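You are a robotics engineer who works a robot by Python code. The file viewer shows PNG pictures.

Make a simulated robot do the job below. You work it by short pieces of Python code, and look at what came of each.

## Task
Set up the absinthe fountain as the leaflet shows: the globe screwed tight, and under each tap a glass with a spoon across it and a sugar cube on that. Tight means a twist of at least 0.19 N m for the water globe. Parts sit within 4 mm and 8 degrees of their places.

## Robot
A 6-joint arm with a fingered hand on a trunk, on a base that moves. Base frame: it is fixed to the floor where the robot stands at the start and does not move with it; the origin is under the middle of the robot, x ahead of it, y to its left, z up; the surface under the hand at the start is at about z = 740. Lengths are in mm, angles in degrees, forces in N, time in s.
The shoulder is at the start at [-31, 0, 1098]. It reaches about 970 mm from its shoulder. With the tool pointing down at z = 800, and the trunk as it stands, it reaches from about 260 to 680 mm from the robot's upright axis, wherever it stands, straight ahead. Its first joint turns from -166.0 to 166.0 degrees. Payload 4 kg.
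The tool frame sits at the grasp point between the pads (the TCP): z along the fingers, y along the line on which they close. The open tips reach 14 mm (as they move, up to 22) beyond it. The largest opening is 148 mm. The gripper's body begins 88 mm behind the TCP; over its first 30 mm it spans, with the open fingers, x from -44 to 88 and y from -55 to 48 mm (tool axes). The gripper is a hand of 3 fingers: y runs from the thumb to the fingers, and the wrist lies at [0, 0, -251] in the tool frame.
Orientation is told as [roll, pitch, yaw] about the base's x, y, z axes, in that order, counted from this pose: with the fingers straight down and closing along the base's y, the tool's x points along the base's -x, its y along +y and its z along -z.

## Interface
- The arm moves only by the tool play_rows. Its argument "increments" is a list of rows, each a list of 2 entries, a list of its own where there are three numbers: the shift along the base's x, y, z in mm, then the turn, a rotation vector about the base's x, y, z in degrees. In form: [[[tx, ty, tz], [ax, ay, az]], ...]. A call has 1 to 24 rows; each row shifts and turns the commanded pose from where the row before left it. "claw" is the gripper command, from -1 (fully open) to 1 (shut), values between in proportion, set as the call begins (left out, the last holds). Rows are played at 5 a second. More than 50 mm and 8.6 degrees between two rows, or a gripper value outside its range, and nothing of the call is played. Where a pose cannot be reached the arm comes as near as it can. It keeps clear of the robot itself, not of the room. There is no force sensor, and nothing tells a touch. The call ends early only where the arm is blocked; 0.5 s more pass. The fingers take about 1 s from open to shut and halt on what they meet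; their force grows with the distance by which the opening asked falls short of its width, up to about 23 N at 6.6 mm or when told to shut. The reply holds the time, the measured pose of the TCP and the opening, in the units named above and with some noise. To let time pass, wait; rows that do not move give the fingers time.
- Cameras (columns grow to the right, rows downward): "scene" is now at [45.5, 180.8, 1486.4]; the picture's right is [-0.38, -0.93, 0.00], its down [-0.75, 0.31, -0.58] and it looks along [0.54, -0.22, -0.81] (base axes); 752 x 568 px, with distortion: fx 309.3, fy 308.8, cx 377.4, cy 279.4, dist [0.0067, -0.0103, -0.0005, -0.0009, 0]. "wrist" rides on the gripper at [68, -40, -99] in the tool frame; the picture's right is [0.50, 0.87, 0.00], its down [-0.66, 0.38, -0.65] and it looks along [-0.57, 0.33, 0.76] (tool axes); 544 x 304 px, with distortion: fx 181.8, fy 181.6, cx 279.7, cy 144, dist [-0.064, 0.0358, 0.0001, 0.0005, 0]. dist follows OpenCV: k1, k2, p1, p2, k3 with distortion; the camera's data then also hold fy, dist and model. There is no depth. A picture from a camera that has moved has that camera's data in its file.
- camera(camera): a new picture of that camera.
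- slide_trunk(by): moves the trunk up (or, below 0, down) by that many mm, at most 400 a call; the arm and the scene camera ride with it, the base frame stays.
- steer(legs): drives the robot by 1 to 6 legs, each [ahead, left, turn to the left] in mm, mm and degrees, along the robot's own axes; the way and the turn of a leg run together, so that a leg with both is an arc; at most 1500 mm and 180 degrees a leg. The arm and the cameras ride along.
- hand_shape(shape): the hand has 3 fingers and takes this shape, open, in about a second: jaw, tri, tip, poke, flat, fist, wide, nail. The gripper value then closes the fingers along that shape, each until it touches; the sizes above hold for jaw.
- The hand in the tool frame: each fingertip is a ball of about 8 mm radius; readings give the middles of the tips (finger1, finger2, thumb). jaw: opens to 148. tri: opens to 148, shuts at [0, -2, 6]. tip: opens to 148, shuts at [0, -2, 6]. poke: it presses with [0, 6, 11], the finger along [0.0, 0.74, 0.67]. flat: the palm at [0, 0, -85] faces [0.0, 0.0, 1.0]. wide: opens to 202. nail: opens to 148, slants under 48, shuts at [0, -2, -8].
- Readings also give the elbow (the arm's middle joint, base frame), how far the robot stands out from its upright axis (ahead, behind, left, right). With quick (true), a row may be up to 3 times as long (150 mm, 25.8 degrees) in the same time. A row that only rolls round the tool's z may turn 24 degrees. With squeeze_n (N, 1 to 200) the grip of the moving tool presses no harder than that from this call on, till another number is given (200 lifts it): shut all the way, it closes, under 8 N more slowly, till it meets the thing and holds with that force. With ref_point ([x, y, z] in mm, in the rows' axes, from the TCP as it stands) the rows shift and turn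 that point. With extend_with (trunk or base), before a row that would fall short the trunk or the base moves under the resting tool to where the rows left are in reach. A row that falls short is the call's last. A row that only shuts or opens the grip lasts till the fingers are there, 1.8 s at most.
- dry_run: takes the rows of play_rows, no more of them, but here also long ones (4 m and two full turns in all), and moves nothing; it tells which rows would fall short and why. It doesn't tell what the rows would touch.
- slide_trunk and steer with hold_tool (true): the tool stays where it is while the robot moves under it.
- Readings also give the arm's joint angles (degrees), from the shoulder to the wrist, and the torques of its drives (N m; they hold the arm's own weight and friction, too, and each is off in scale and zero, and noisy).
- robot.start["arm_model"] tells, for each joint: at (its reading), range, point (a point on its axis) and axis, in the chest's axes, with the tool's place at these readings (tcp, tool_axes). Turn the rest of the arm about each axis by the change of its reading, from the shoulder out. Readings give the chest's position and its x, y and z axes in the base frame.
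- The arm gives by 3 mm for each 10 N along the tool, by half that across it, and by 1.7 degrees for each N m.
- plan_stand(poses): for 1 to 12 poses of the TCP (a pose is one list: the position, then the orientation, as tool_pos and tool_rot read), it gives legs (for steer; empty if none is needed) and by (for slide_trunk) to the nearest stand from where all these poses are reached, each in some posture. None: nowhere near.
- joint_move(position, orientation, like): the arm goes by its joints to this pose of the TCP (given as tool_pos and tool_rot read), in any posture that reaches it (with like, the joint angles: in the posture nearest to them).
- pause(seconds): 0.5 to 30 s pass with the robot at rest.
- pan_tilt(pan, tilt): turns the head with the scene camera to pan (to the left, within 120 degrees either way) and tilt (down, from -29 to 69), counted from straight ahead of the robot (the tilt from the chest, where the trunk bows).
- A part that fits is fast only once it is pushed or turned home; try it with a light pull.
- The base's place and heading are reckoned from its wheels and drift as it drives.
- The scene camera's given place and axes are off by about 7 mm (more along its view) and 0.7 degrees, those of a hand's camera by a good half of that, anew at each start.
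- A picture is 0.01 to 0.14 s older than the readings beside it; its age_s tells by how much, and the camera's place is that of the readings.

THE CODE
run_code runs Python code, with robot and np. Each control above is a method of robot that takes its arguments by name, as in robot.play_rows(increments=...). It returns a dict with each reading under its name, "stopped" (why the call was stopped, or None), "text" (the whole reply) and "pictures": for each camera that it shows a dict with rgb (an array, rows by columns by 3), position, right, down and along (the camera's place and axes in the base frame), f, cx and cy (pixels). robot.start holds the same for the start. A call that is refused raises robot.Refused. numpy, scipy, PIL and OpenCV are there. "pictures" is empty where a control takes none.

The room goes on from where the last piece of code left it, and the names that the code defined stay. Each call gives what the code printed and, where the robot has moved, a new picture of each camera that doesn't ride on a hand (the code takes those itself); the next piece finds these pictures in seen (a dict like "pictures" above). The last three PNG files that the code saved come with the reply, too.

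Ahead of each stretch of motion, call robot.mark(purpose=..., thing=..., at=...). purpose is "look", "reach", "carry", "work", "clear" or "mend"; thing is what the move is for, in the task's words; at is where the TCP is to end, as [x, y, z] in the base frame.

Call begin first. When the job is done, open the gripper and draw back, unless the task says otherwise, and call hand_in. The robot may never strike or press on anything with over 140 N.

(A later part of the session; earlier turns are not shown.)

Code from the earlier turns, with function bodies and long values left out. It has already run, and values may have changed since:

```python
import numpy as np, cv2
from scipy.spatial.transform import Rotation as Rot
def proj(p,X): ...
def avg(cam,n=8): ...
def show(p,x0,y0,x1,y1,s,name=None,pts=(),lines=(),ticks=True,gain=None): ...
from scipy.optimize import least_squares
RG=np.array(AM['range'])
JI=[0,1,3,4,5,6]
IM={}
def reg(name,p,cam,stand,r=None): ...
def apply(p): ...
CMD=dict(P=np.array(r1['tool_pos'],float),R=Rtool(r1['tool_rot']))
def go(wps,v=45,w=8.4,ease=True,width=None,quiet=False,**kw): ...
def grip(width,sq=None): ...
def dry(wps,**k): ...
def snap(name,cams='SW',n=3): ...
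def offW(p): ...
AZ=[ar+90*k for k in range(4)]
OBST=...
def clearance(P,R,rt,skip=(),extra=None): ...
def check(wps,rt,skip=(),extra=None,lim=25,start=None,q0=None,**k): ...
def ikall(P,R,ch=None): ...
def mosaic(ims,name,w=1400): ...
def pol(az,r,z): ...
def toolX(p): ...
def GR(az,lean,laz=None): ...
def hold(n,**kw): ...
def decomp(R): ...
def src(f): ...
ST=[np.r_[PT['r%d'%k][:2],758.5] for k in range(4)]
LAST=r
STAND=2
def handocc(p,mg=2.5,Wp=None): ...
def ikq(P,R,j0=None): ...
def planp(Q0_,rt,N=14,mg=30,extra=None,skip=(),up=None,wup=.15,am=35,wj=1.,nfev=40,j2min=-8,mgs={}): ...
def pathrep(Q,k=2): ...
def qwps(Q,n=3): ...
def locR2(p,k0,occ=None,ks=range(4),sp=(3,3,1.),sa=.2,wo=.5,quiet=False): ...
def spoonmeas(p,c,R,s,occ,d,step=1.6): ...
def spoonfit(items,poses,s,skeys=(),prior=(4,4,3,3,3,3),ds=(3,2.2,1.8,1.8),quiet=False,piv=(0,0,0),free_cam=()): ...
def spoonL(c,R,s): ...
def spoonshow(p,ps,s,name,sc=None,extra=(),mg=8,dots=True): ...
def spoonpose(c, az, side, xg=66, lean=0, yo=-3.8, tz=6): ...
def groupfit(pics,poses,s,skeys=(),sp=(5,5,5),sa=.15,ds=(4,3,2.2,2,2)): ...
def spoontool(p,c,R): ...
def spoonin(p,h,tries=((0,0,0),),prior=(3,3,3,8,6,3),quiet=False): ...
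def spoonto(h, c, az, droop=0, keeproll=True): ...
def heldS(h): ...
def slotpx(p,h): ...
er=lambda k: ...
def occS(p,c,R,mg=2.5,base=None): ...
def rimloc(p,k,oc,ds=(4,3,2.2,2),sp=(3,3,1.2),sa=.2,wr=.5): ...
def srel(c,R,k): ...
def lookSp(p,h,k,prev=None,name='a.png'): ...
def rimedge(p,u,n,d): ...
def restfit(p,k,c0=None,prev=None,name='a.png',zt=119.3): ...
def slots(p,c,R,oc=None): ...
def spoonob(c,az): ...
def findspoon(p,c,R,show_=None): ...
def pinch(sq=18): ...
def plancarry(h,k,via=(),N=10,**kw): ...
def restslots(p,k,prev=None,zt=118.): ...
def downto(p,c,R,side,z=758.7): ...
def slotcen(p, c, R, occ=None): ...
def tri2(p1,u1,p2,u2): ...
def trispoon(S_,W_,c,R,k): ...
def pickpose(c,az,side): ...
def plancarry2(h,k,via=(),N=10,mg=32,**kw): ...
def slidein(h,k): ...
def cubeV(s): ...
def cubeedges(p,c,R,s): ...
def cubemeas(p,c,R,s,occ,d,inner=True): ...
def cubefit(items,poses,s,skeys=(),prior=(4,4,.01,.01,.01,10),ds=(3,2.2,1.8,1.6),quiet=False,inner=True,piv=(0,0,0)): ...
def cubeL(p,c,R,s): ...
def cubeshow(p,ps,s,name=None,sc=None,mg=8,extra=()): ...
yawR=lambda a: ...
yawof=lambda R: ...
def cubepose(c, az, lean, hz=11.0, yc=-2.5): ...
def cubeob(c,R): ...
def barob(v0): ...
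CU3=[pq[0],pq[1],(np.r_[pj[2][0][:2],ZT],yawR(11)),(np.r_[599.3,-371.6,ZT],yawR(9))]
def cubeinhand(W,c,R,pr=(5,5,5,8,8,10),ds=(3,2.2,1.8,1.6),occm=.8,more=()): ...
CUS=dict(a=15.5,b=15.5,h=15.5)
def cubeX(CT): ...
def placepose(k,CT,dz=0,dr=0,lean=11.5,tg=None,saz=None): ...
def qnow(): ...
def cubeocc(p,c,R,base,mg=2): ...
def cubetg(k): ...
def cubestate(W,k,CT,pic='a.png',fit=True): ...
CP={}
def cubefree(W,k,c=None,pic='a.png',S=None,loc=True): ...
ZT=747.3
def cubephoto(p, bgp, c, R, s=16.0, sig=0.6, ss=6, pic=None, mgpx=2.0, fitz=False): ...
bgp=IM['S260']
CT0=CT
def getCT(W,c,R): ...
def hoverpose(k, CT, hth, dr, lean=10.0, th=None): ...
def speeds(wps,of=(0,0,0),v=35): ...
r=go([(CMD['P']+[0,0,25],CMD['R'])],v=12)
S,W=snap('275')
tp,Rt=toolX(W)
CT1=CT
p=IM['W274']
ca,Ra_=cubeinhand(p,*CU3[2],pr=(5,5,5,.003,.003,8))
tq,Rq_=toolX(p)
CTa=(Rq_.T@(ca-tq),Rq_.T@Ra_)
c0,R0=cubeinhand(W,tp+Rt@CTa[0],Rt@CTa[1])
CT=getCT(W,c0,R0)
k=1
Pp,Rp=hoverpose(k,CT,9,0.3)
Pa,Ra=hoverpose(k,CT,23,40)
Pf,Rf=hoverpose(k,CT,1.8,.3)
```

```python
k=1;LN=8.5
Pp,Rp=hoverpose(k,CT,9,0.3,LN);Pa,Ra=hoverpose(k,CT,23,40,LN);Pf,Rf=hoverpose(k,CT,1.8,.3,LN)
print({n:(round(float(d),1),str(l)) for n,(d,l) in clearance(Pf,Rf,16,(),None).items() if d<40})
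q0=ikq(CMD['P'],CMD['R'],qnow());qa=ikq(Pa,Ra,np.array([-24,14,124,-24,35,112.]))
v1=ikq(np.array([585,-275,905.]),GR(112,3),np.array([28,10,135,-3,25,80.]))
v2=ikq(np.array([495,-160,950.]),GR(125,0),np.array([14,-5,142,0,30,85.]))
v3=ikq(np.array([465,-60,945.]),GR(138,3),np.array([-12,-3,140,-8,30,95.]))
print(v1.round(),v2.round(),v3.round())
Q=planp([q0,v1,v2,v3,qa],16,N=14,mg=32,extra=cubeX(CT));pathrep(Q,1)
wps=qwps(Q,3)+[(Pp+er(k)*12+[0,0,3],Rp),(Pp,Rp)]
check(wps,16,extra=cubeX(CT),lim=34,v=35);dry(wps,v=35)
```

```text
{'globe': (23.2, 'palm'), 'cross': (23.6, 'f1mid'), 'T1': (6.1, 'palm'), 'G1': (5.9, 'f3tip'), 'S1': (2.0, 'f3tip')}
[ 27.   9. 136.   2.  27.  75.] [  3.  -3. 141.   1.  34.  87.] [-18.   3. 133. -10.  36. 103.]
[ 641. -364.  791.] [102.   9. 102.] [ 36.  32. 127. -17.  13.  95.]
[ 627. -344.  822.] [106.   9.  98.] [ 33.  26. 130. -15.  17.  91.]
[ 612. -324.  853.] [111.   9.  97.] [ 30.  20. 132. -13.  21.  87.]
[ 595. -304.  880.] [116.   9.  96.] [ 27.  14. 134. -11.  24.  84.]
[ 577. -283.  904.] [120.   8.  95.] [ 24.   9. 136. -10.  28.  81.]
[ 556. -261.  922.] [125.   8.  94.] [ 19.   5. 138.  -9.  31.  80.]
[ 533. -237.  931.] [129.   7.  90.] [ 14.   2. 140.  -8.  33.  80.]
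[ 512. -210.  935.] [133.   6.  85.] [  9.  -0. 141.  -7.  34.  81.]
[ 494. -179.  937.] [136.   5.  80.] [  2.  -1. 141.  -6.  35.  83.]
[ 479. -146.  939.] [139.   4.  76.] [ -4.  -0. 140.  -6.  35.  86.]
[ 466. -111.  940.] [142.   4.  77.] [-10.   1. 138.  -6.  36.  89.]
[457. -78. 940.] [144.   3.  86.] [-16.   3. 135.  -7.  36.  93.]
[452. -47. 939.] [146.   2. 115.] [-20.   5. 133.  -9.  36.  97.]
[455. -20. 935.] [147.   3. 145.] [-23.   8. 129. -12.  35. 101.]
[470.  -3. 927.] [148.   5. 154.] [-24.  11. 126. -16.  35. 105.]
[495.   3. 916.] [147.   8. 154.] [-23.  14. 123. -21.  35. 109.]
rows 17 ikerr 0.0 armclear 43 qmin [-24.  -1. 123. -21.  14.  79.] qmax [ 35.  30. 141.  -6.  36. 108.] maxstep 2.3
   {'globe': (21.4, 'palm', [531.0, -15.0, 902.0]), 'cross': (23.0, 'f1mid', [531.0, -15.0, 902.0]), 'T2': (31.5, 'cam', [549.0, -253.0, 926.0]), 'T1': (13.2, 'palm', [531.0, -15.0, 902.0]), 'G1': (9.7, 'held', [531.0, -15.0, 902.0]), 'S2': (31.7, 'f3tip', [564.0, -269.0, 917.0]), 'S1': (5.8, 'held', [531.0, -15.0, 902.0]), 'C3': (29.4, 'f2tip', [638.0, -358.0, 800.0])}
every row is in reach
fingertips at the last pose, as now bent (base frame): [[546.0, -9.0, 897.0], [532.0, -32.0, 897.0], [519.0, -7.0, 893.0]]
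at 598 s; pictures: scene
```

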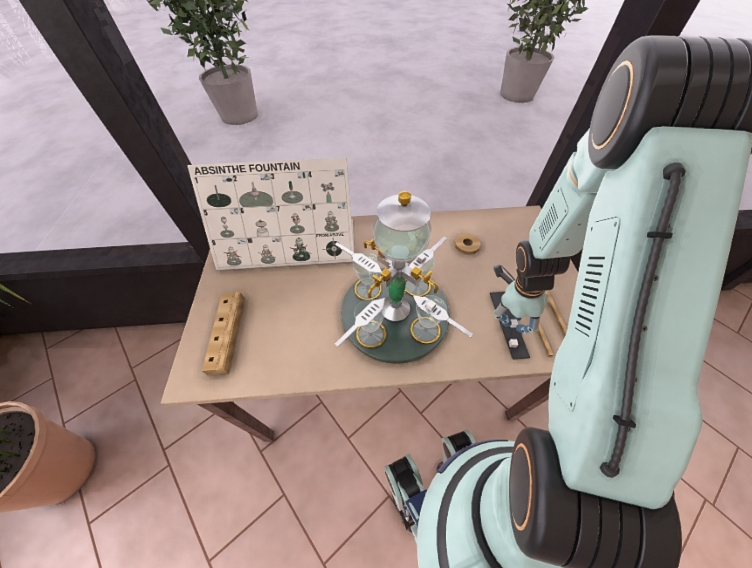

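```python
robot.mark(purpose='carry',thing='sugar cube',at=Pf.round(0).tolist())
r=go(speeds(wps,(1.2,-1.5,-1)),v=35)
S,W=snap('276');tp,Rt=toolX(W)
c0,R0=cubeinhand(W,tp+Rt@CT[0],Rt@CT[1])
d=cubestate(W,1,CT)
```

```text
t 602.5 pos [531.7, -14.8, 903.3] rot [8.4, 1.2, -122.8] err [ 1.9 -1.6  0.2] [ 0.23 -0.06 -0.01] w 16.6  
  tips [[12.9, 8.1, 6.2], [-14.8, 8.1, 5.6], [-0.2, -16.5, 6.0]] q [-16.7, 16.6, 0.0, 122.3, -20.4, 32.5, 102.6] tau [-0.2, -14.66, -0.13, -4.33, -0.15, -0.05, -0.07]
 n [('W276', 0, 52)] rms 0.49 sd [0.12 0.54 0.73 1.01 1.13 1.15]
 cube [532.6 -14.1 887.3] yaw 61.5 up [-9.1  2.5] in tool [-1.  -1.3  7.2] tips in cube [[13.2, -10.4, 8.5], [-14.4, -8.3, 9.9], [1.9, 15.1, 9.3]]
locR2 W276 [(0, 41), (1, 55), (3, 37)] [ 0.8  -0.07 -0.05] [-0.13 -0.22 -0.27] rms 0.39
spoon rel glass: radial 3.0 tang 1.4 z 3.4 | az err 1.8 droop -3.5 roll -5.0 | xy [-3.3  0.1]
off [ 2.4 -0.2 -0.5] cube-target [ 0.9  1.5 10.6] lowest corner 8.9 yaw err -0.1 tips over spoon [13.1, 13.3, 9.6] spoon-target [-3.2  0.6  0.5]
at 603 s; pictures: scene, a.png
```

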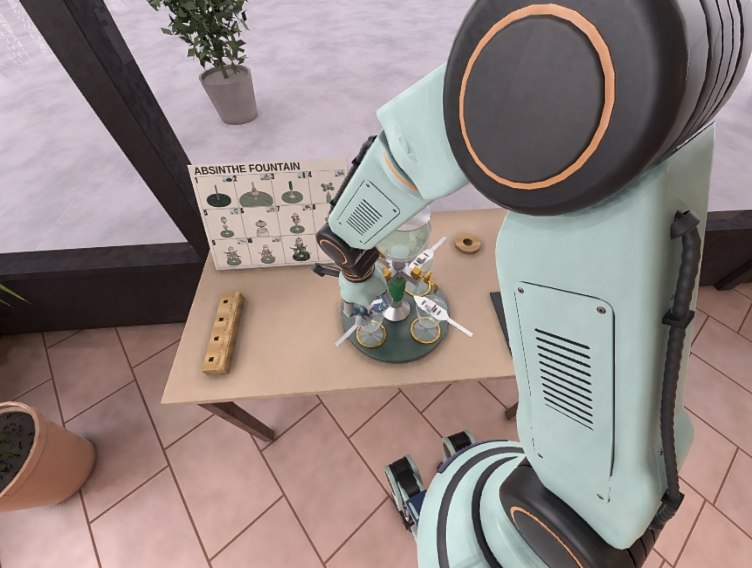

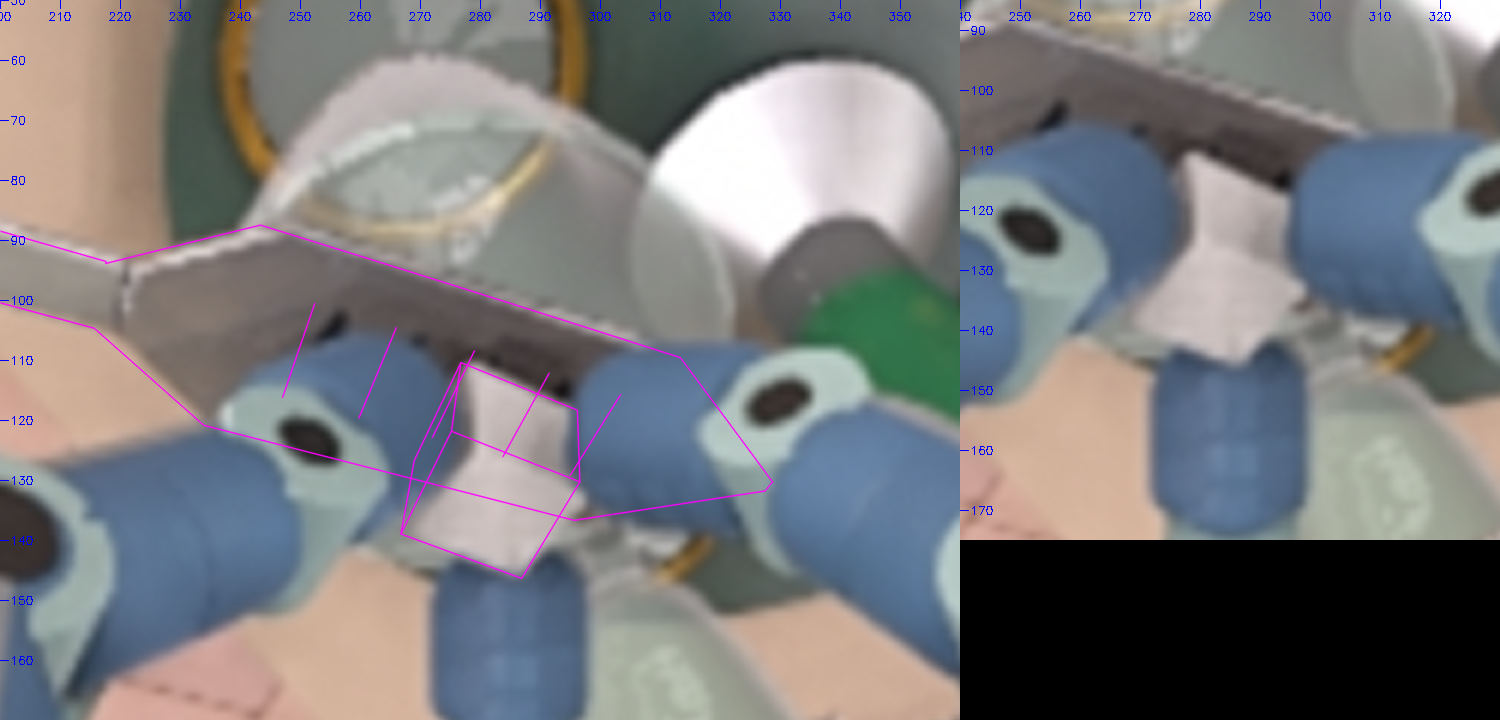

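```python
tp,Rt=toolX(W);c0,R0=cubeinhand(W,tp+Rt@CT[0],Rt@CT[1]);CT=getCT(W,c0,R0)
d=cubestate(W,1,CT,None)
r=go([(CMD['P']+[-d[0]*.8,-d[1]*.8,-7.6],CMD['R'])],v=4)
S,W=snap('277');d=cubestate(W,1,CT)
tp,Rt=toolX(W);c0,R0=cubeinhand(W,tp+Rt@CT[0],Rt@CT[1])
```

```text
n [('W276', 0, 50)] rms 0.49 sd [0.12 0.55 0.74 1.06 1.19 1.27]
 cube [532.7 -14.4 887.2] yaw 61.2 up [-8.1  2.1] in tool [-1.1 -1.3  7.4] tips in cube [[13.3, -10.3, 8.8], [-14.3, -8.4, 10.2], [1.9, 15.1, 9.3]]
depth shift 0.7 centre in tool [-1.4 -1.   8. ]
locR2 W276 [(0, 41), (1, 54), (3, 37)] [ 0.86 -0.03  0.02] [-0.14 -0.23 -0.28] rms 0.38
spoon rel glass: radial 2.9 tang 1.5 z 3.2 | az err 1.7 droop -3.4 roll -5.0 | xy [-3.3 -0. ]
off [ 2.4 -0.2 -0.5] cube-target [ 1.5  1.2 10. ] lowest corner 8.7 yaw err -2.5 tips over spoon [13.2, 13.3, 9.6] spoon-target [-3.2  0.4  0.3]
t 603.4 pos [530.6, -15.7, 893.8] rot [8.5, 1.0, -122.9] err [ 2.  -1.5 -1.7] [ 0.01 -0.04 -0.12] w 16.0  
  tips [[12.9, 8.1, 6.2], [-14.8, 8.1, 5.6], [-0.2, -16.5, 6.0]] q [-16.7, 17.5, 0.0, 122.8, -21.3, 31.2, 103.6] tau [0.03, -14.13, -0.45, -5.17, -0.16, -0.04, 0.0]
locR2 W277 [(0, 40), (1, 57), (3, 37)] [ 1.49 -1.55  0.59] [-0.32 -0.16 -0.11] rms 0.40
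spoon rel glass: radial 3.1 tang 0.9 z 3.9 | az err 1.8 droop -3.5 roll -4.2 | xy [-3.2  0.6]
off [ 2.6 -0.9 -0.8] cube-target [ 0.5 -0.5  2.1] lowest corner 0.7 yaw err -2.5 tips over spoon [5.3, 5.5, 1.7] spoon-target [-3.1  1.1  1. ]
 n [('W277', 0, 51)] rms 0.52 sd [0.18 0.51 0.62 0.98 1.22 1.35]
 cube [530.3 -15.4 879.5] yaw 57.7 up [-1.1  0.6] in tool [-0.9 -1.8  7.1] tips in cube [[13.7, -9.9, 10.3], [-14.0, -9.4, 10.5], [0.9, 14.7, 7.3]]
at 603 s; pictures: scene, a.png
```

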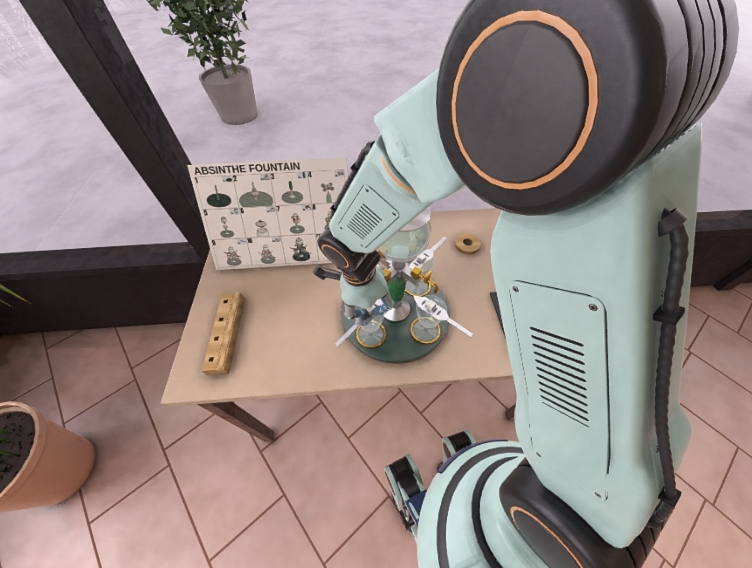

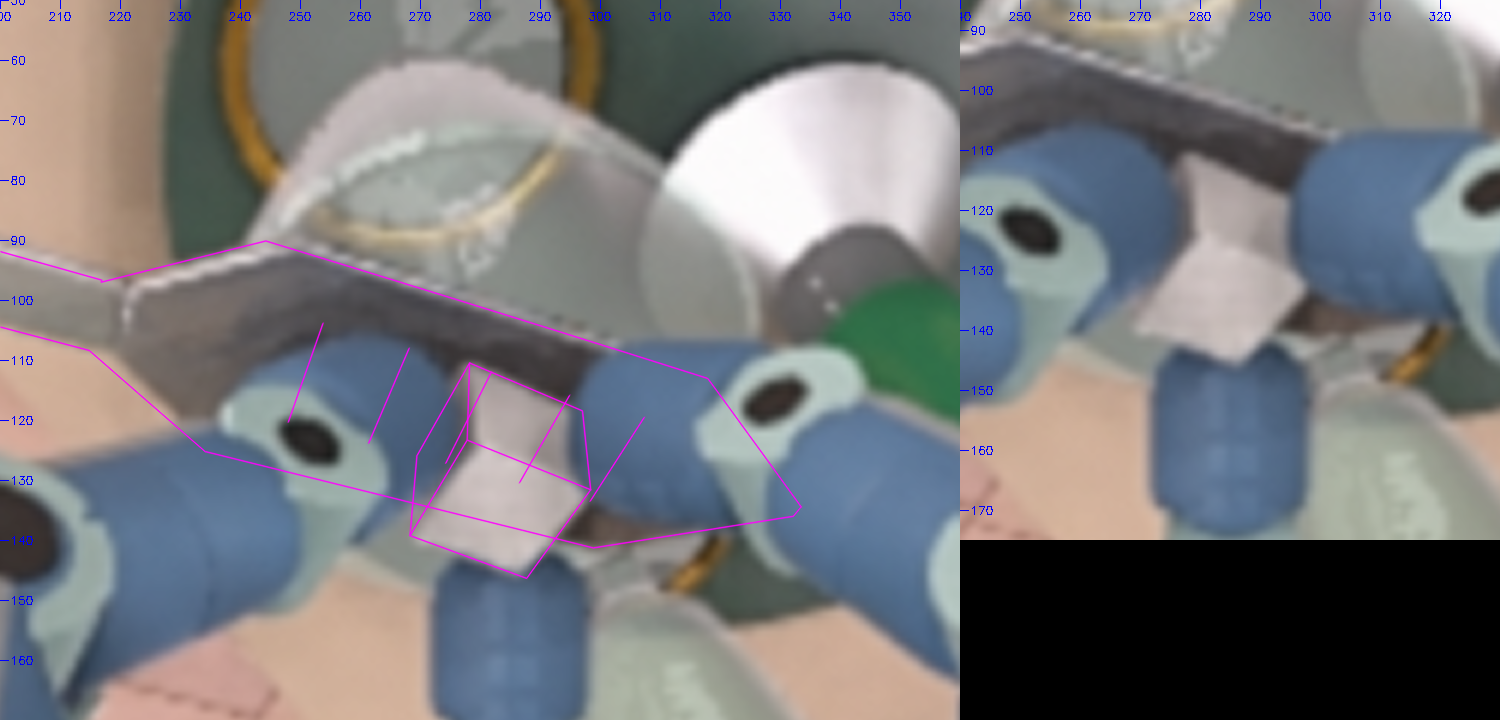

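```python
W2=avg('wrist',8);reg('W277b',W2,'wrist',STAND,LAST);W2['nom']=W['nom'];W2['ex']=W['ex'];apply(W2)
mosaic([show(p,260,103,305,153,11,None,gain=g) for p,g in ((IM['W275'],(110,240)),(IM['W276'],(110,220)),(W2,(100,210)))],'a.png',w=1600)
```

```text
at 603 s; pictures: a.png
```

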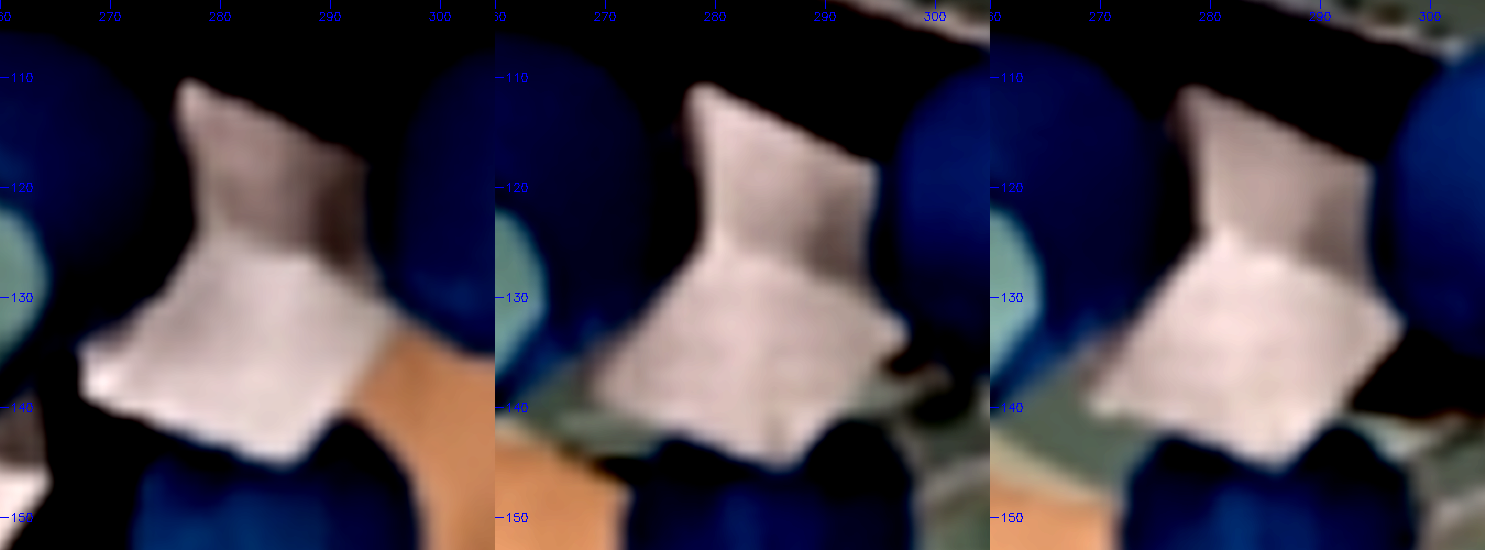

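```python
def pnp(p,c,R,uv,s=15.7):
    V_=cubeV(dict(a=s,b=s,h=s));uv=np.array(uv,float);u0=proj(p,c+V_@R.T);idx=[int(np.argmin(np.linalg.norm(u0-q,axis=1)+99*np.array([(i<4)!=(j==0) for i in range(8)]))) for j,q in enumerate(uv)]
    def un(x): Rr=Rot.from_rotvec(np.radians(x[3:])).as_matrix()@R;return c+x[:3]+R@[0,0,8]-Rr@[0,0,8],Rr
    so=least_squares(lambda x:np.r_[(proj(p,un(x)[0]+V_[idx]@un(x)[1].T)-uv).ravel()/.4,x[:3]/2,x[3:]/15],np.zeros(6));c,R=un(so.x);tp,Rt=toolX(p)
    print(idx,'res',np.round(so.fun[:-6]*.4,1),'yaw %.1f'%yawof(R),'up',np.degrees(R[:2,2]).round(1),'in tool',(Rt.T@(c+R@[0,0,8]-tp)).round(1));return c,R
c1,R1=pnp(W2,c0,R0,[(277.8,110.3),(279.8,123.8),(298.2,132.5),(286.5,146),(268.5,140)])
tp,Rt=toolX(W2)
for ini in ((c1,R1),(tp+Rt@CT1[0]+Rt@[0,-1.5,0],Rt@CT1[1])):
    c2,R2=cubeinhand(W2,*ini,ds=(2,1.8,1.6),occm=.3)
mosaic([show(W2,260,103,305,153,11,None,gain=(60,210),lines=cubeL(W2,*x,CUS)) for x in ((c1,R1),(c2,R2),(c0,R0))],'a.png',w=1600)
```

```text
[2, 6, 5, 4, 7] res [-0.2  0.1 -0.1  0.4  0.6 -0.3  0.   0.3 -0.4 -0.4] yaw 55.7 up [-2.2 -0.7] in tool [-2.5 -1.1  9.2]
 n [('W277b', 0, 71)] rms 0.45 sd [0.13 0.46 0.57 0.58 0.62 0.62]
 cube [530.3 -15.5 879.4] yaw 57.2 up [-1.3  0.5] in tool [-1.  -1.8  7.1] tips in cube [[13.8, -9.7, 10.2], [-13.9, -9.6, 10.6], [0.8, 14.7, 7.3]]
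 n [('W277b', 0, 72)] rms 0.46 sd [0.12 0.45 0.56 0.57 0.58 0.61]
 cube [530.4 -15.5 879.4] yaw -122.7 up [-1.7  0.7] in tool [-1.  -1.7  7.1] tips in cube [[-13.8, 9.7, 10.2], [13.9, 9.5, 10.5], [-0.9, -14.8, 7.5]]
at 603 s; pictures: a.png
```

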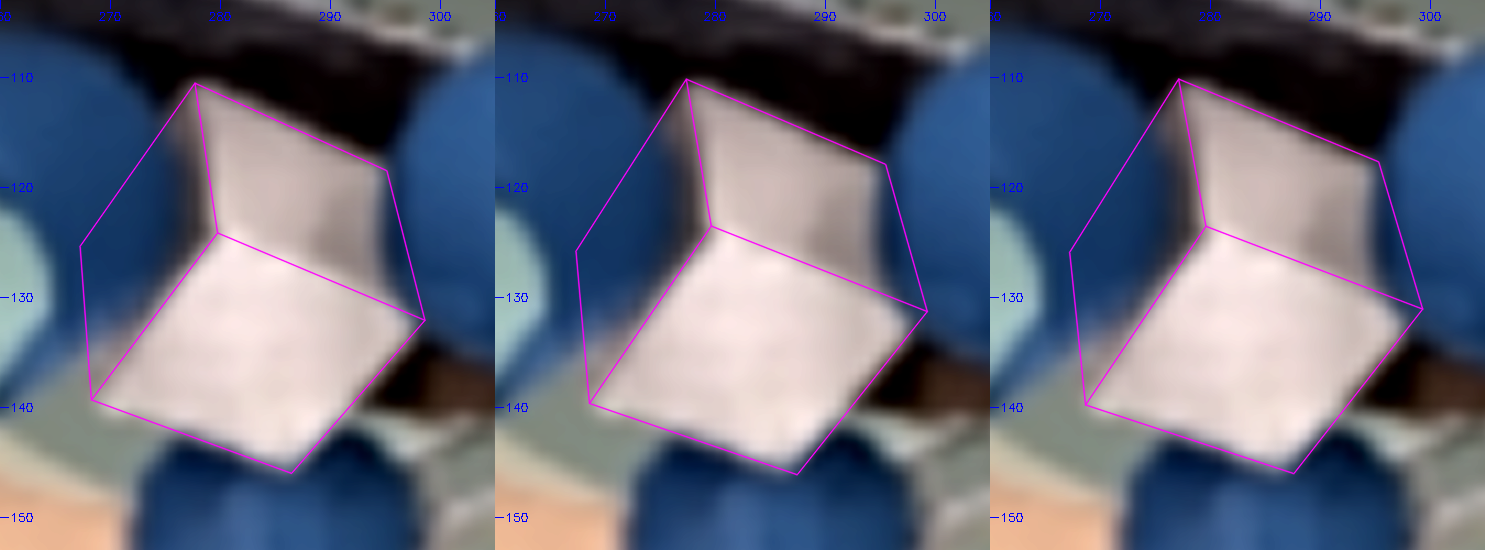

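```python
CT=getCT(W2,c2,R2)
Rq=yawR(7.0);tp,Rt=toolX(W2);arm=tp-(tp+Rt@CT[0]);Pn_=CMD['P']+(Rq@arm-arm)+[0,0,.8]
print({n:(round(float(d),1),str(l)) for n,(d,l) in clearance(tp+(Rq@arm-arm),Rq@Rt,16,(),None).items() if d<40})
r=go([(Pn_,Rq@CMD['R'])],v=4,w=3.6,ease=False)
S,W=snap('278',n=5);d=cubestate(W,1,CT)
tp,Rt=toolX(W);c0,R0=cubeinhand(W,tp+Rt@CT[0],Rt@CT[1],ds=(2,1.8,1.6),occm=.3)
```

```text
depth shift 0.1 centre in tool [-1.  -1.7  7.3]
{'globe': (22.5, 'palm'), 'cross': (27.2, 'f2mid'), 'lid': (39.4, 'wrist'), 'T1': (5.5, 'palm'), 'G1': (5.8, 'f3tip'), 'S1': (1.9, 'f3tip')}
t 604.2 pos [530.3, -15.0, 893.7] rot [8.5, 0.9, -115.7] err [ 1.8 -0.9 -2.6] [-0.07  0.01  0.08] w 16.0  
  tips [[12.9, 8.1, 6.2], [-14.1, 7.8, 5.9], [-0.2, -16.5, 6.0]] q [-16.6, 17.0, 0.0, 123.6, -21.7, 29.9, 96.6] tau [0.37, -14.43, -0.43, -4.62, 0.02, 0.15, -0.1]
locR2 W278 [(0, 49), (1, 53), (3, 31)] [ 1.72  0.51 -0.59] [-0.24 -0.27 -0.2 ] rms 0.41
spoon rel glass: radial 3.1 tang 1.0 z 3.8 | az err 2.0 droop -4.3 roll -4.1 | xy [-3.2  0.5]
off [ 2.8 -0.1 -1.3] cube-target [-0.7  1.2  2.9] lowest corner 2.6 yaw err 0.8 tips over spoon [5.5, 5.4, 1.9] spoon-target [-3.1  0.9  0.9]
 n [('W278', 0, 61)] rms 0.39 sd [0.29 0.66 0.86 0.56 0.81 0.79]
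 cube [530.5 -14.7 879.7] yaw -114.3 up [-0.7  1.1] in tool [-0.9 -1.7  7.1] tips in cube [[-13.5, 10.0, 10.5], [13.5, 8.9, 10.1], [-1.1, -14.8, 7.3]]
at 604 s; pictures: scene, a.png
```

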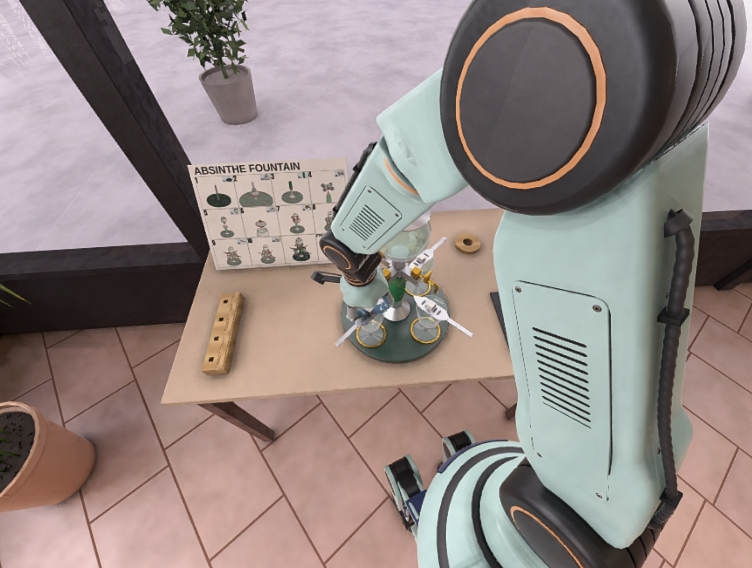

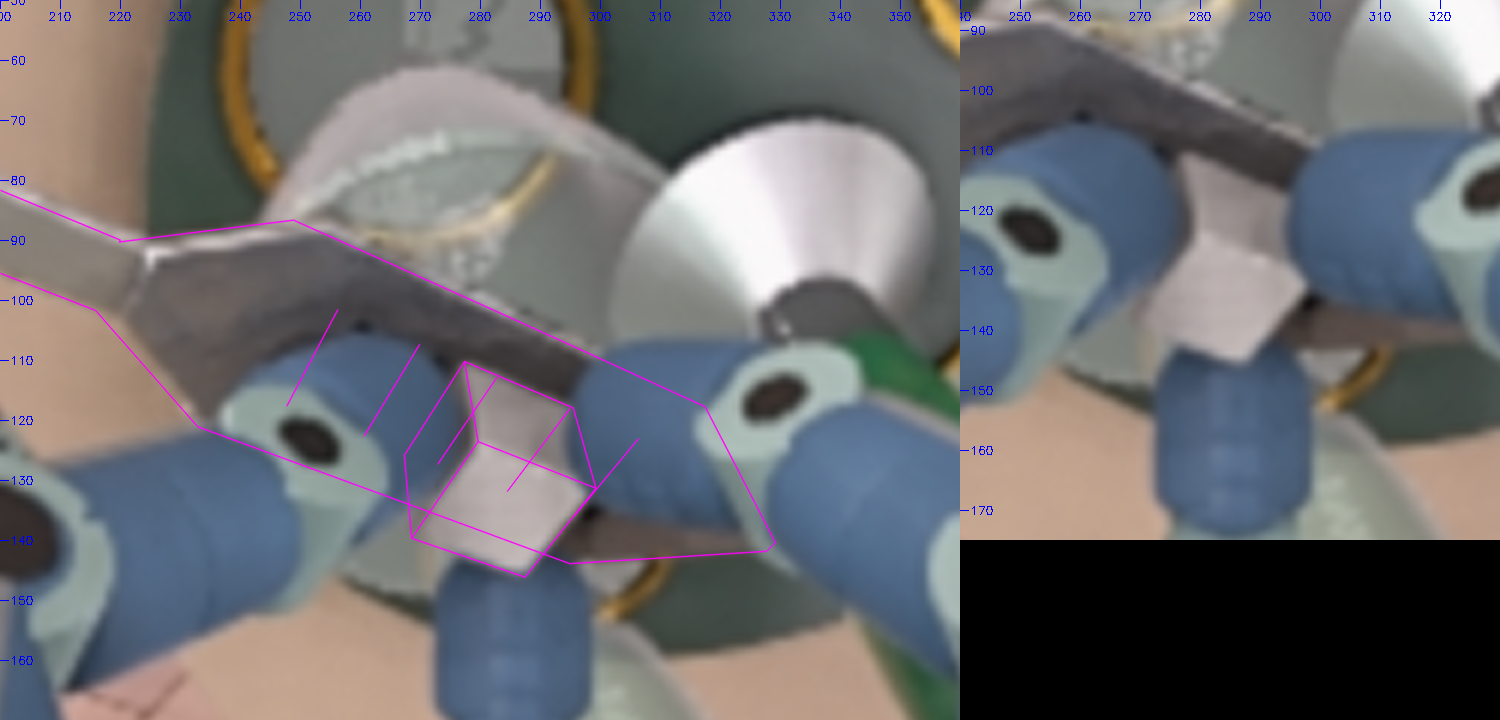

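```python
robot.mark(purpose='clear',thing='sugar cube',at=(CMD['P']+er(1)*44+[0,0,28]).round(0).tolist())
r=grip(26,200)
S,W=snap('279',n=5)
CP[1]=cubefree(W,1)
```

```text
t 605.2 pos [530.3, -15.1, 894.0] rot [8.4, 1.0, -115.6] err [ 1.8 -1.  -2.3] [0.06 0.06 0.19] w 24.2  
  tips [[18.3, 11.4, 5.4], [-18.6, 11.2, 6.5], [-0.9, -21.2, 6.1]] q [-16.6, 17.0, 0.0, 123.5, -21.6, 29.9, 96.6] tau [0.08, -13.96, -0.35, -4.8, -0.06, 0.02, -0.05]
locR2 W279 [(0, 49), (1, 51), (3, 23)] [ 1.72  0.42 -0.6 ] [-0.19 -0.23 -0.28] rms 0.41
 n [('W279', 0, 104)] rms 0.72 sd [0.05 0.06 0.   0.   0.   0.43]
spoon rel glass: radial 3.3 tang 1.4 z 3.6 | az err 1.9 droop -4.3 roll -4.0 | xy [-3.5  0.2]
off [ 2.9 -0.2 -1.1] cube-target [-0.2  0.7 -0. ] cube-ring [-0.5  0.6] yaw err 0.3 tips over spoon [7.0, 5.4, 1.4] tips in cube [[-11.8, -19.5, 15.0], [-11.9, 17.4, 13.4], [20.3, -0.2, 9.4]]
at 605 s; pictures: scene, a.png
```

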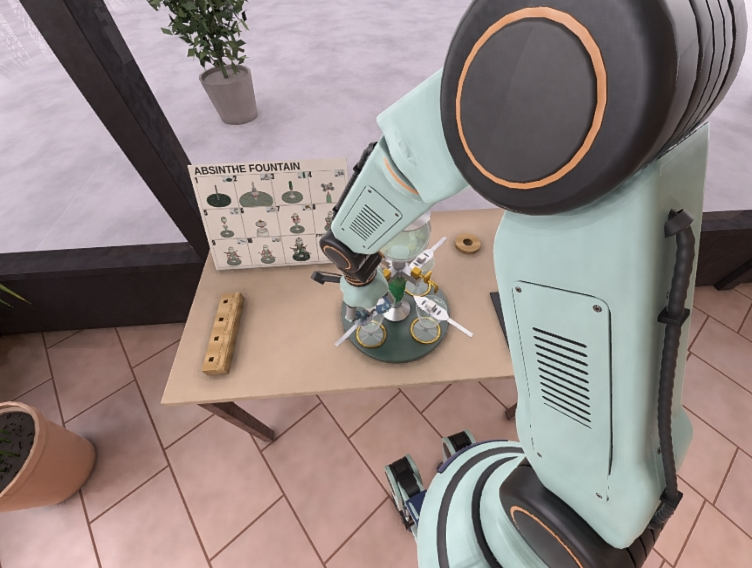

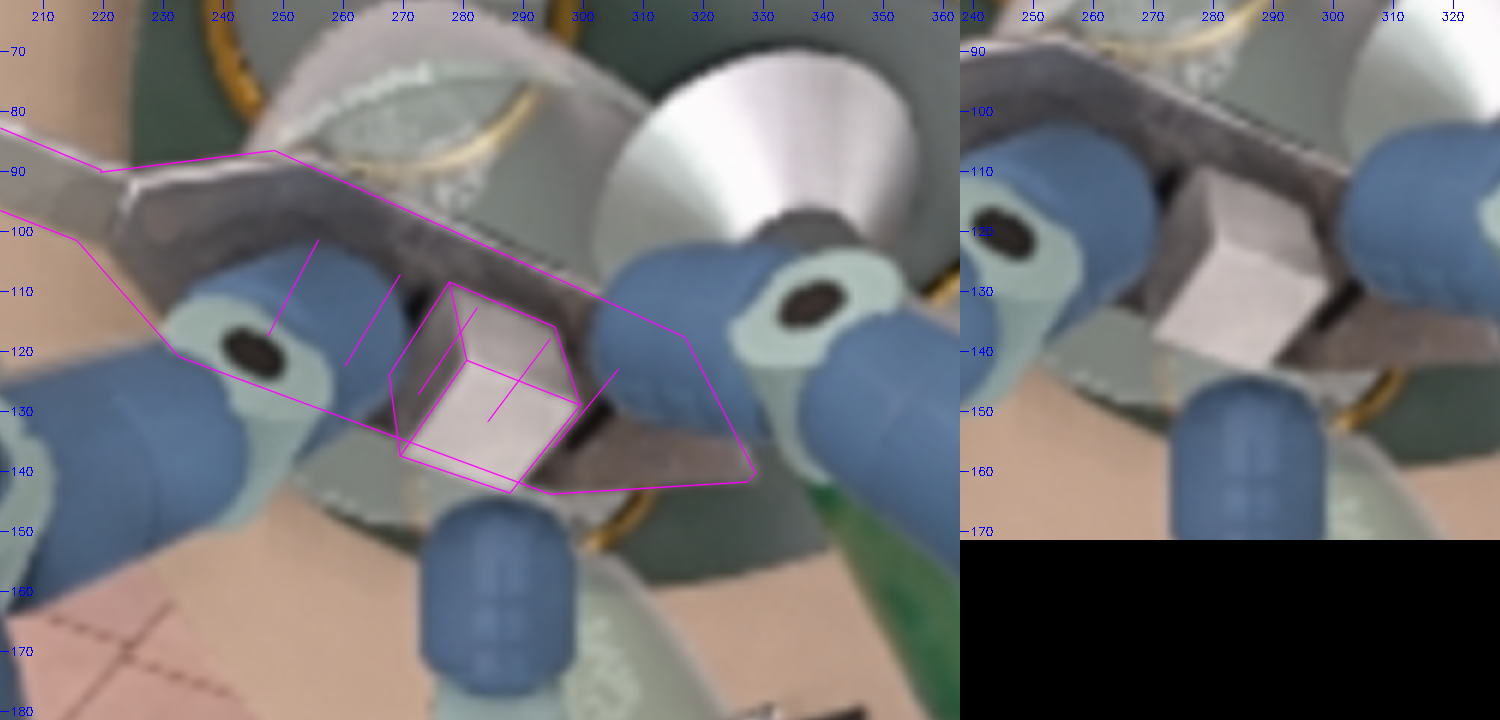

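```python
OBST['P1']=cubeob(*CP[1]);k=1
Pg,Rg=cubepose(CU3[3][0],11.,9,hz=11.4,yc=-.5);Ph=Pg+[0,0,30]
Rn=CMD['R'];C_=CMD['P']
P1=C_+er(k)*1+[0,0,17];P2=C_+[0,0,22]+er(k)*22;P3=C_+[0,0,27]+er(k)*44
q3=ikq(P3,Rn,qnow());print(q3.round(0))
qh=ikq(Ph,Rg,np.array([41,32,126,8,24,156.]));print(qh.round(0),{n:(round(float(d),1),str(l)) for n,(d,l) in clearance(Pg,Rg,23,(),None).items() if d<60})
v3=ikq(np.array([462,-65,945.]),GR(130,2),np.array([-18,3,133,-10,36,110.]))
v2=ikq(np.array([490,-170,945.]),GR(95,2),np.array([3,-3,141,1,34,115.]))
v1=ikq(np.array([560,-285,910.]),GR(50,5,20),np.array([27,9,136,2,27,135.]))
print(v3.round(),v2.round(),v1.round())
Q=planp([q3,v3,v2,v1,qh],23,N=14,mg=32);pathrep(Q,1)
wps=[(P1,Rn,9),(P2,Rn,18),(P3,Rn,25)]+qwps(Q,3)
off=toolX(W)[0]-C_
check([(P+off,R) for P,R,_ in wps[:3]],21,lim=20,start=(CMD['P']+off,CMD['R']))
check([w[:2] for w in wps[2:]],23,lim=34,start=(P2,CMD['R']));dry(wps,v=40)
```

```text
[-24.  13. 124. -21.  35. 103.]
[ 41.  32. 126.   8.  24. 156.] {'table': (7.5, 'f3tip'), 'bar1': (47.3, 'f1mid'), 'C3': (4.3, 'f1tip')}
[-17.   3. 134.  -8.  35. 109.] [  2.  -3. 142.  -3.  33. 121.] [ 29.   8. 136.   6.  33. 132.]
[489.   5. 923.] [154.   9. 161.] [-24.  13. 124. -21.  35. 103.]
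[457. -15. 930.] [147.   5. 150.] [-24.   9. 129. -15.  35. 106.]
[445. -47. 933.] [139.   4. 121.] [-22.   6. 133. -11.  35. 108.]
[446. -86. 932.] [130.   4.  91.] [-17.   3. 137.  -9.  35. 110.]
[ 455. -127.  930.] [120.   5.  77.] [-10.   1. 141.  -8.  34. 112.]
[ 468. -166.  928.] [110.   6.  72.] [ -3.  -0. 143.  -7.  34. 114.]
[ 485. -200.  928.] [100.   7.  70.] [  5.  -0. 143.  -7.  34. 116.]
[ 503. -227.  929.] [90.  7. 67.] [ 11.   0. 142.  -6.  34. 119.]
[ 521. -249.  929.] [80.  8. 63.] [ 17.   2. 140.  -5.  35. 122.]
[ 538. -268.  924.] [70.  8. 57.] [ 22.   4. 138.  -3.  35. 126.]
[ 552. -286.  911.] [61.  8. 48.] [ 26.   8. 136.  -2.  34. 130.]
[ 564. -303.  893.] [51.  8. 39.] [ 30.  12. 134.   0.  32. 135.]
[ 575. -320.  872.] [41.  8. 30.] [ 33.  17. 133.   2.  30. 140.]
[ 584. -336.  848.] [31.  9. 23.] [ 36.  22. 130.   4.  28. 145.]
[ 592. -353.  822.] [21.  9. 16.] [ 39.  27. 128.   6.  26. 150.]
[ 600. -370.  795.] [11.  9. 11.] [ 41.  32. 126.   8.  24. 156.]
rows 2 ikerr 0.0 armclear 45 qmin [-23.  13. 123. -21.  32.  96.] qmax [-17.  16. 124. -20.  35. 102.] maxstep 1.6
   {'T1': (12.8, 'f2dist', [519.0, -8.0, 915.0]), 'G1': (15.6, 'f3tip', [531.0, -14.0, 905.0]), 'S1': (11.8, 'f3tip', [531.0, -14.0, 905.0]), 'P1': (4.4, 'f2tip', [531.0, -14.0, 905.0])}
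rows 19 ikerr 0.0 armclear 80 qmin [-24.  -0. 124. -21.  24. 101.] qmax [ 41.  32. 143.   8.  35. 156.] maxstep 2.3
   {'globe': (28.9, 'cam', [476.0, -182.0, 928.0]), 'T2': (31.4, 'cam', [491.0, -210.0, 929.0]), 'T1': (21.4, 'f2dist', [498.0, 1.0, 921.0]), 'S2': (31.7, 'f3tip', [543.0, -274.0, 920.0]), 'body': (31.6, 'f2prox', [481.0, -192.0, 928.0]), 'S1': (27.0, 'f3tip', [498.0, 1.0, 921.0]), 'C3': (18.4, 'f3tip', [600.0, -370.0, 795.0]), 'P1': (23.1, 'f2tip', [498.0, 1.0, 921.0])}
every row is in reach
fingertips at the last pose, as now bent (base frame): [[593.0, -391.0, 790.0], [586.0, -356.0, 790.0], [620.0, -367.0, 785.0]]
at 605 s; pictures: scene
```

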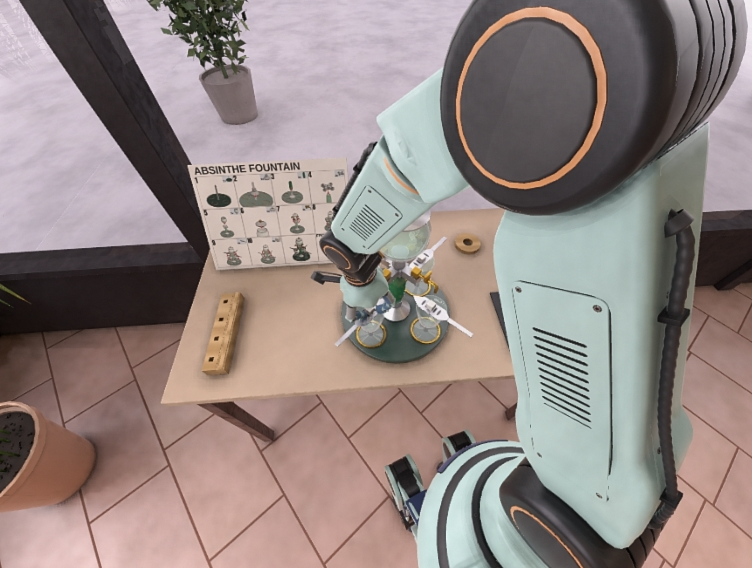

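```python
r=go(wps[:3],v=25,ease=False)
robot.mark(purpose='reach',thing='sugar cube',at=Pg.round(0).tolist())
r=go(wps[3:],v=38,width=30)
S,W=snap('280');occ=handocc(W,1.5)
pn,_=cubefit([(W,0,occ)],CU3[3:4],CUS,(),prior=(5,5,.003,.003,.003,8),ds=(3.5,3,2,1.8,1.6))
print([(c.round(1),round(yawof(R),1)) for c,R in pn],offW(W))
pz,_=cubefit([(W,0,occ)],pn,dict(a=15.85,b=15.85,h=15.85),(),prior=(5,5,5,.003,.003,8),ds=(1.8,1.6))
print([(c.round(1),round(yawof(R),1)) for c,R in pz])
locR2(S,1,None,sp=(2,2,1),sa=.15,wo=1)
c,R=cubephoto(S,bgp,CP[1][0],yawR(AZ[1]),pic='b.png');print('cube st1 by scene',(c-ST[1]).round(1),round(((yawof(R)-AZ[1]+45)%90)-45,1))
mosaic([show(W,200,40,370,190,5,None,lines=[l for c,R in pn for l in cubeL(W,c,R,CUS)]),show(S,335,285,400,350,10,None,lines=cubeL(S,*CP[1],CUS))],'a.png',w=1600)
```

```text
t 606.5 pos [489.4, 3.7, 922.6] rot [8.5, 1.0, -115.6] err [ 0.4 -1.7 -0.7] [ 0.02 -0.03  0.18] w 24.2  
  tips [[18.3, 11.4, 5.4], [-17.9, 9.9, 6.5], [-0.9, -21.2, 6.1]] q [-23.4, 13.0, 0.0, 124.3, -21.5, 34.5, 102.4] tau [0.26, -13.45, -0.5, -4.49, -0.11, 0.0, -0.08]
t 610.7 pos [600.6, -371.7, 794.3] rot [8.7, -0.1, 100.8] err [ 0.9 -1.3 -0.4] [ 0.2  -0.23 -0.21] w 28.3  
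  tips [[19.8, 12.0, 5.2], [-20.3, 11.0, 5.6], [0.2, -23.4, 5.8]] q [41.5, 32.5, 0.0, 125.2, 8.4, 24.3, 155.5] tau [1.86, -16.33, -0.51, -2.51, -0.11, 0.02, -0.08]
 n [('W280', 0, 96)] rms 0.53 sd [0.06 0.06 0.   0.   0.   0.51]
[(array([ 597.4, -370. ,  747.3]), np.float64(9.2))] [ 2.19 -0.85 -0.37]
 n [('W280', 0, 99)] rms 0.48 sd [0.31 0.22 0.55 0.   0.   0.5 ]
[(array([ 596.9, -369.5,  746.1]), np.float64(9.1))]
locR2 S280 [(0, 46), (1, 60), (2, 66), (3, 37)] [ 0.7  -0.63 -0.15] [-0.09  0.07  0.03] rms 0.22
cube st1 by scene [ -0.5   0.1 119.8] -1.3
at 611 s; pictures: scene, b.png, a.png
```

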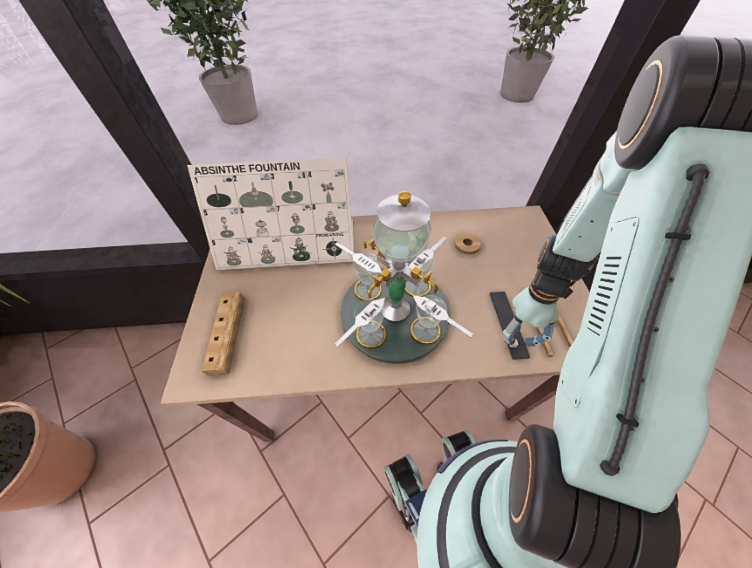

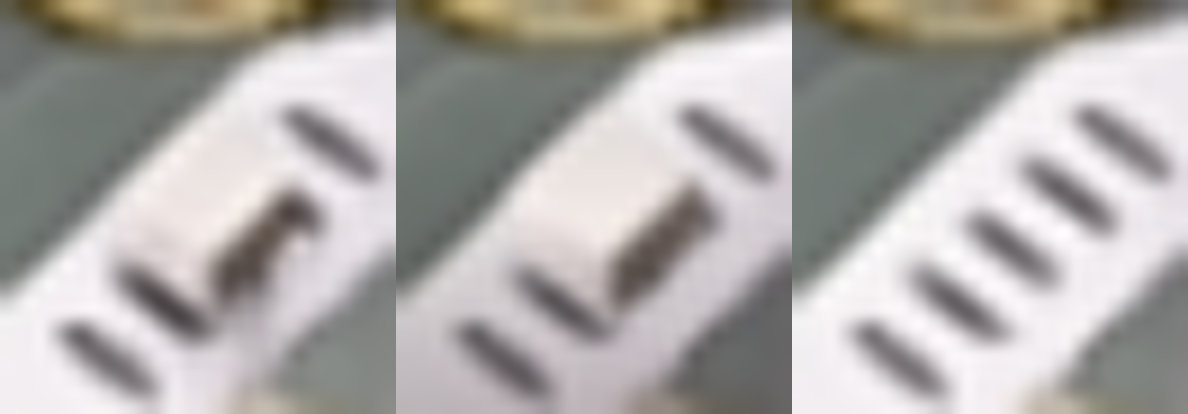

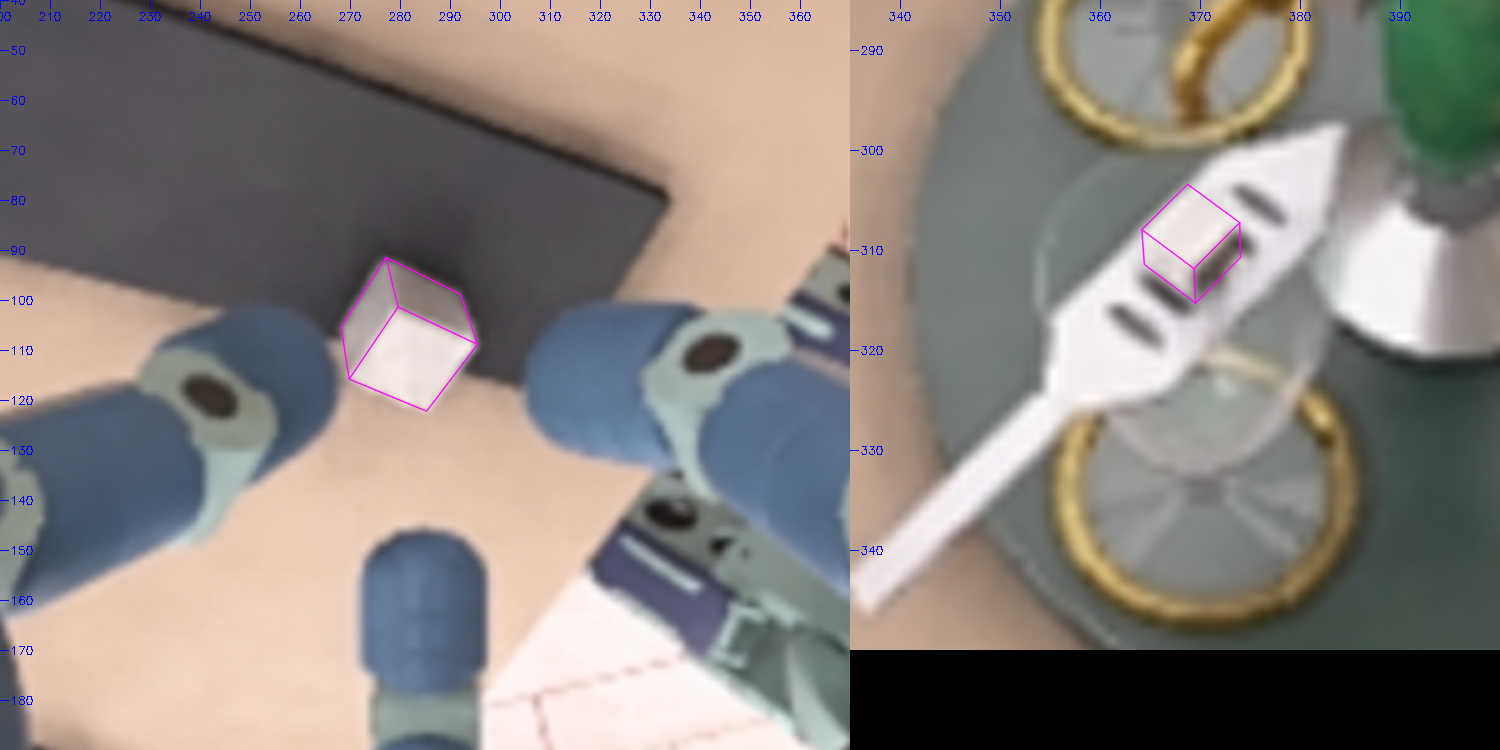

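```python
CU3[3]=(np.array([597.3,-369.9,ZT]),yawR(10.));OBST['C3']=cubeob(*CU3[3])
Pg,Rg=cubepose(CU3[3][0],10.,9,hz=11.4,yc=-.8);Pc=Pg-np.array([2.0,-.9,0]);Pc[2]=764.9;print(Pg,Pc,CMD['P'])
r=go([(Pc+[0,0,14],Rg),(Pc,Rg)],v=12)
S,W=snap('281')
c0,R0=cubeinhand(W,*CU3[3],pr=(5,5,5,.003,.003,8))
mosaic([show(W,230,80,340,180,7,None,lines=cubeL(W,c0,R0,CUS))],'a.png',w=1500)
```

```text
[ 597.45 -369.87  764.75] [ 595.45 -368.97  764.9 ] [ 599.7 -370.4  794.7]
t 611.8 pos [596.1, -369.2, 764.7] rot [8.6, 0.0, 100.1] err [ 0.7 -0.2 -0.2] [ 0.11 -0.35  0.09] w 28.5  
  tips [[19.8, 12.0, 5.2], [-20.3, 11.0, 5.6], [0.2, -23.4, 5.8]] q [40.9, 36.8, 0.0, 125.0, 10.3, 20.1, 154.8] tau [2.5, -15.85, -0.21, -2.16, 0.03, 0.14, -0.11]
 n [('W281', 0, 107)] rms 0.34 sd [0.22 0.17 0.34 0.   0.   0.52]
 cube [ 598.6 -371.5  748.5] yaw 11.8 up [0. 0.] in tool [ 1.5 -1.7  8.4] tips in cube [[-13.6, -17.9, 13.3], [-11.5, 22.1, 12.7], [21.8, 0.6, 7.3]]
at 612 s; pictures: scene, a.png
```

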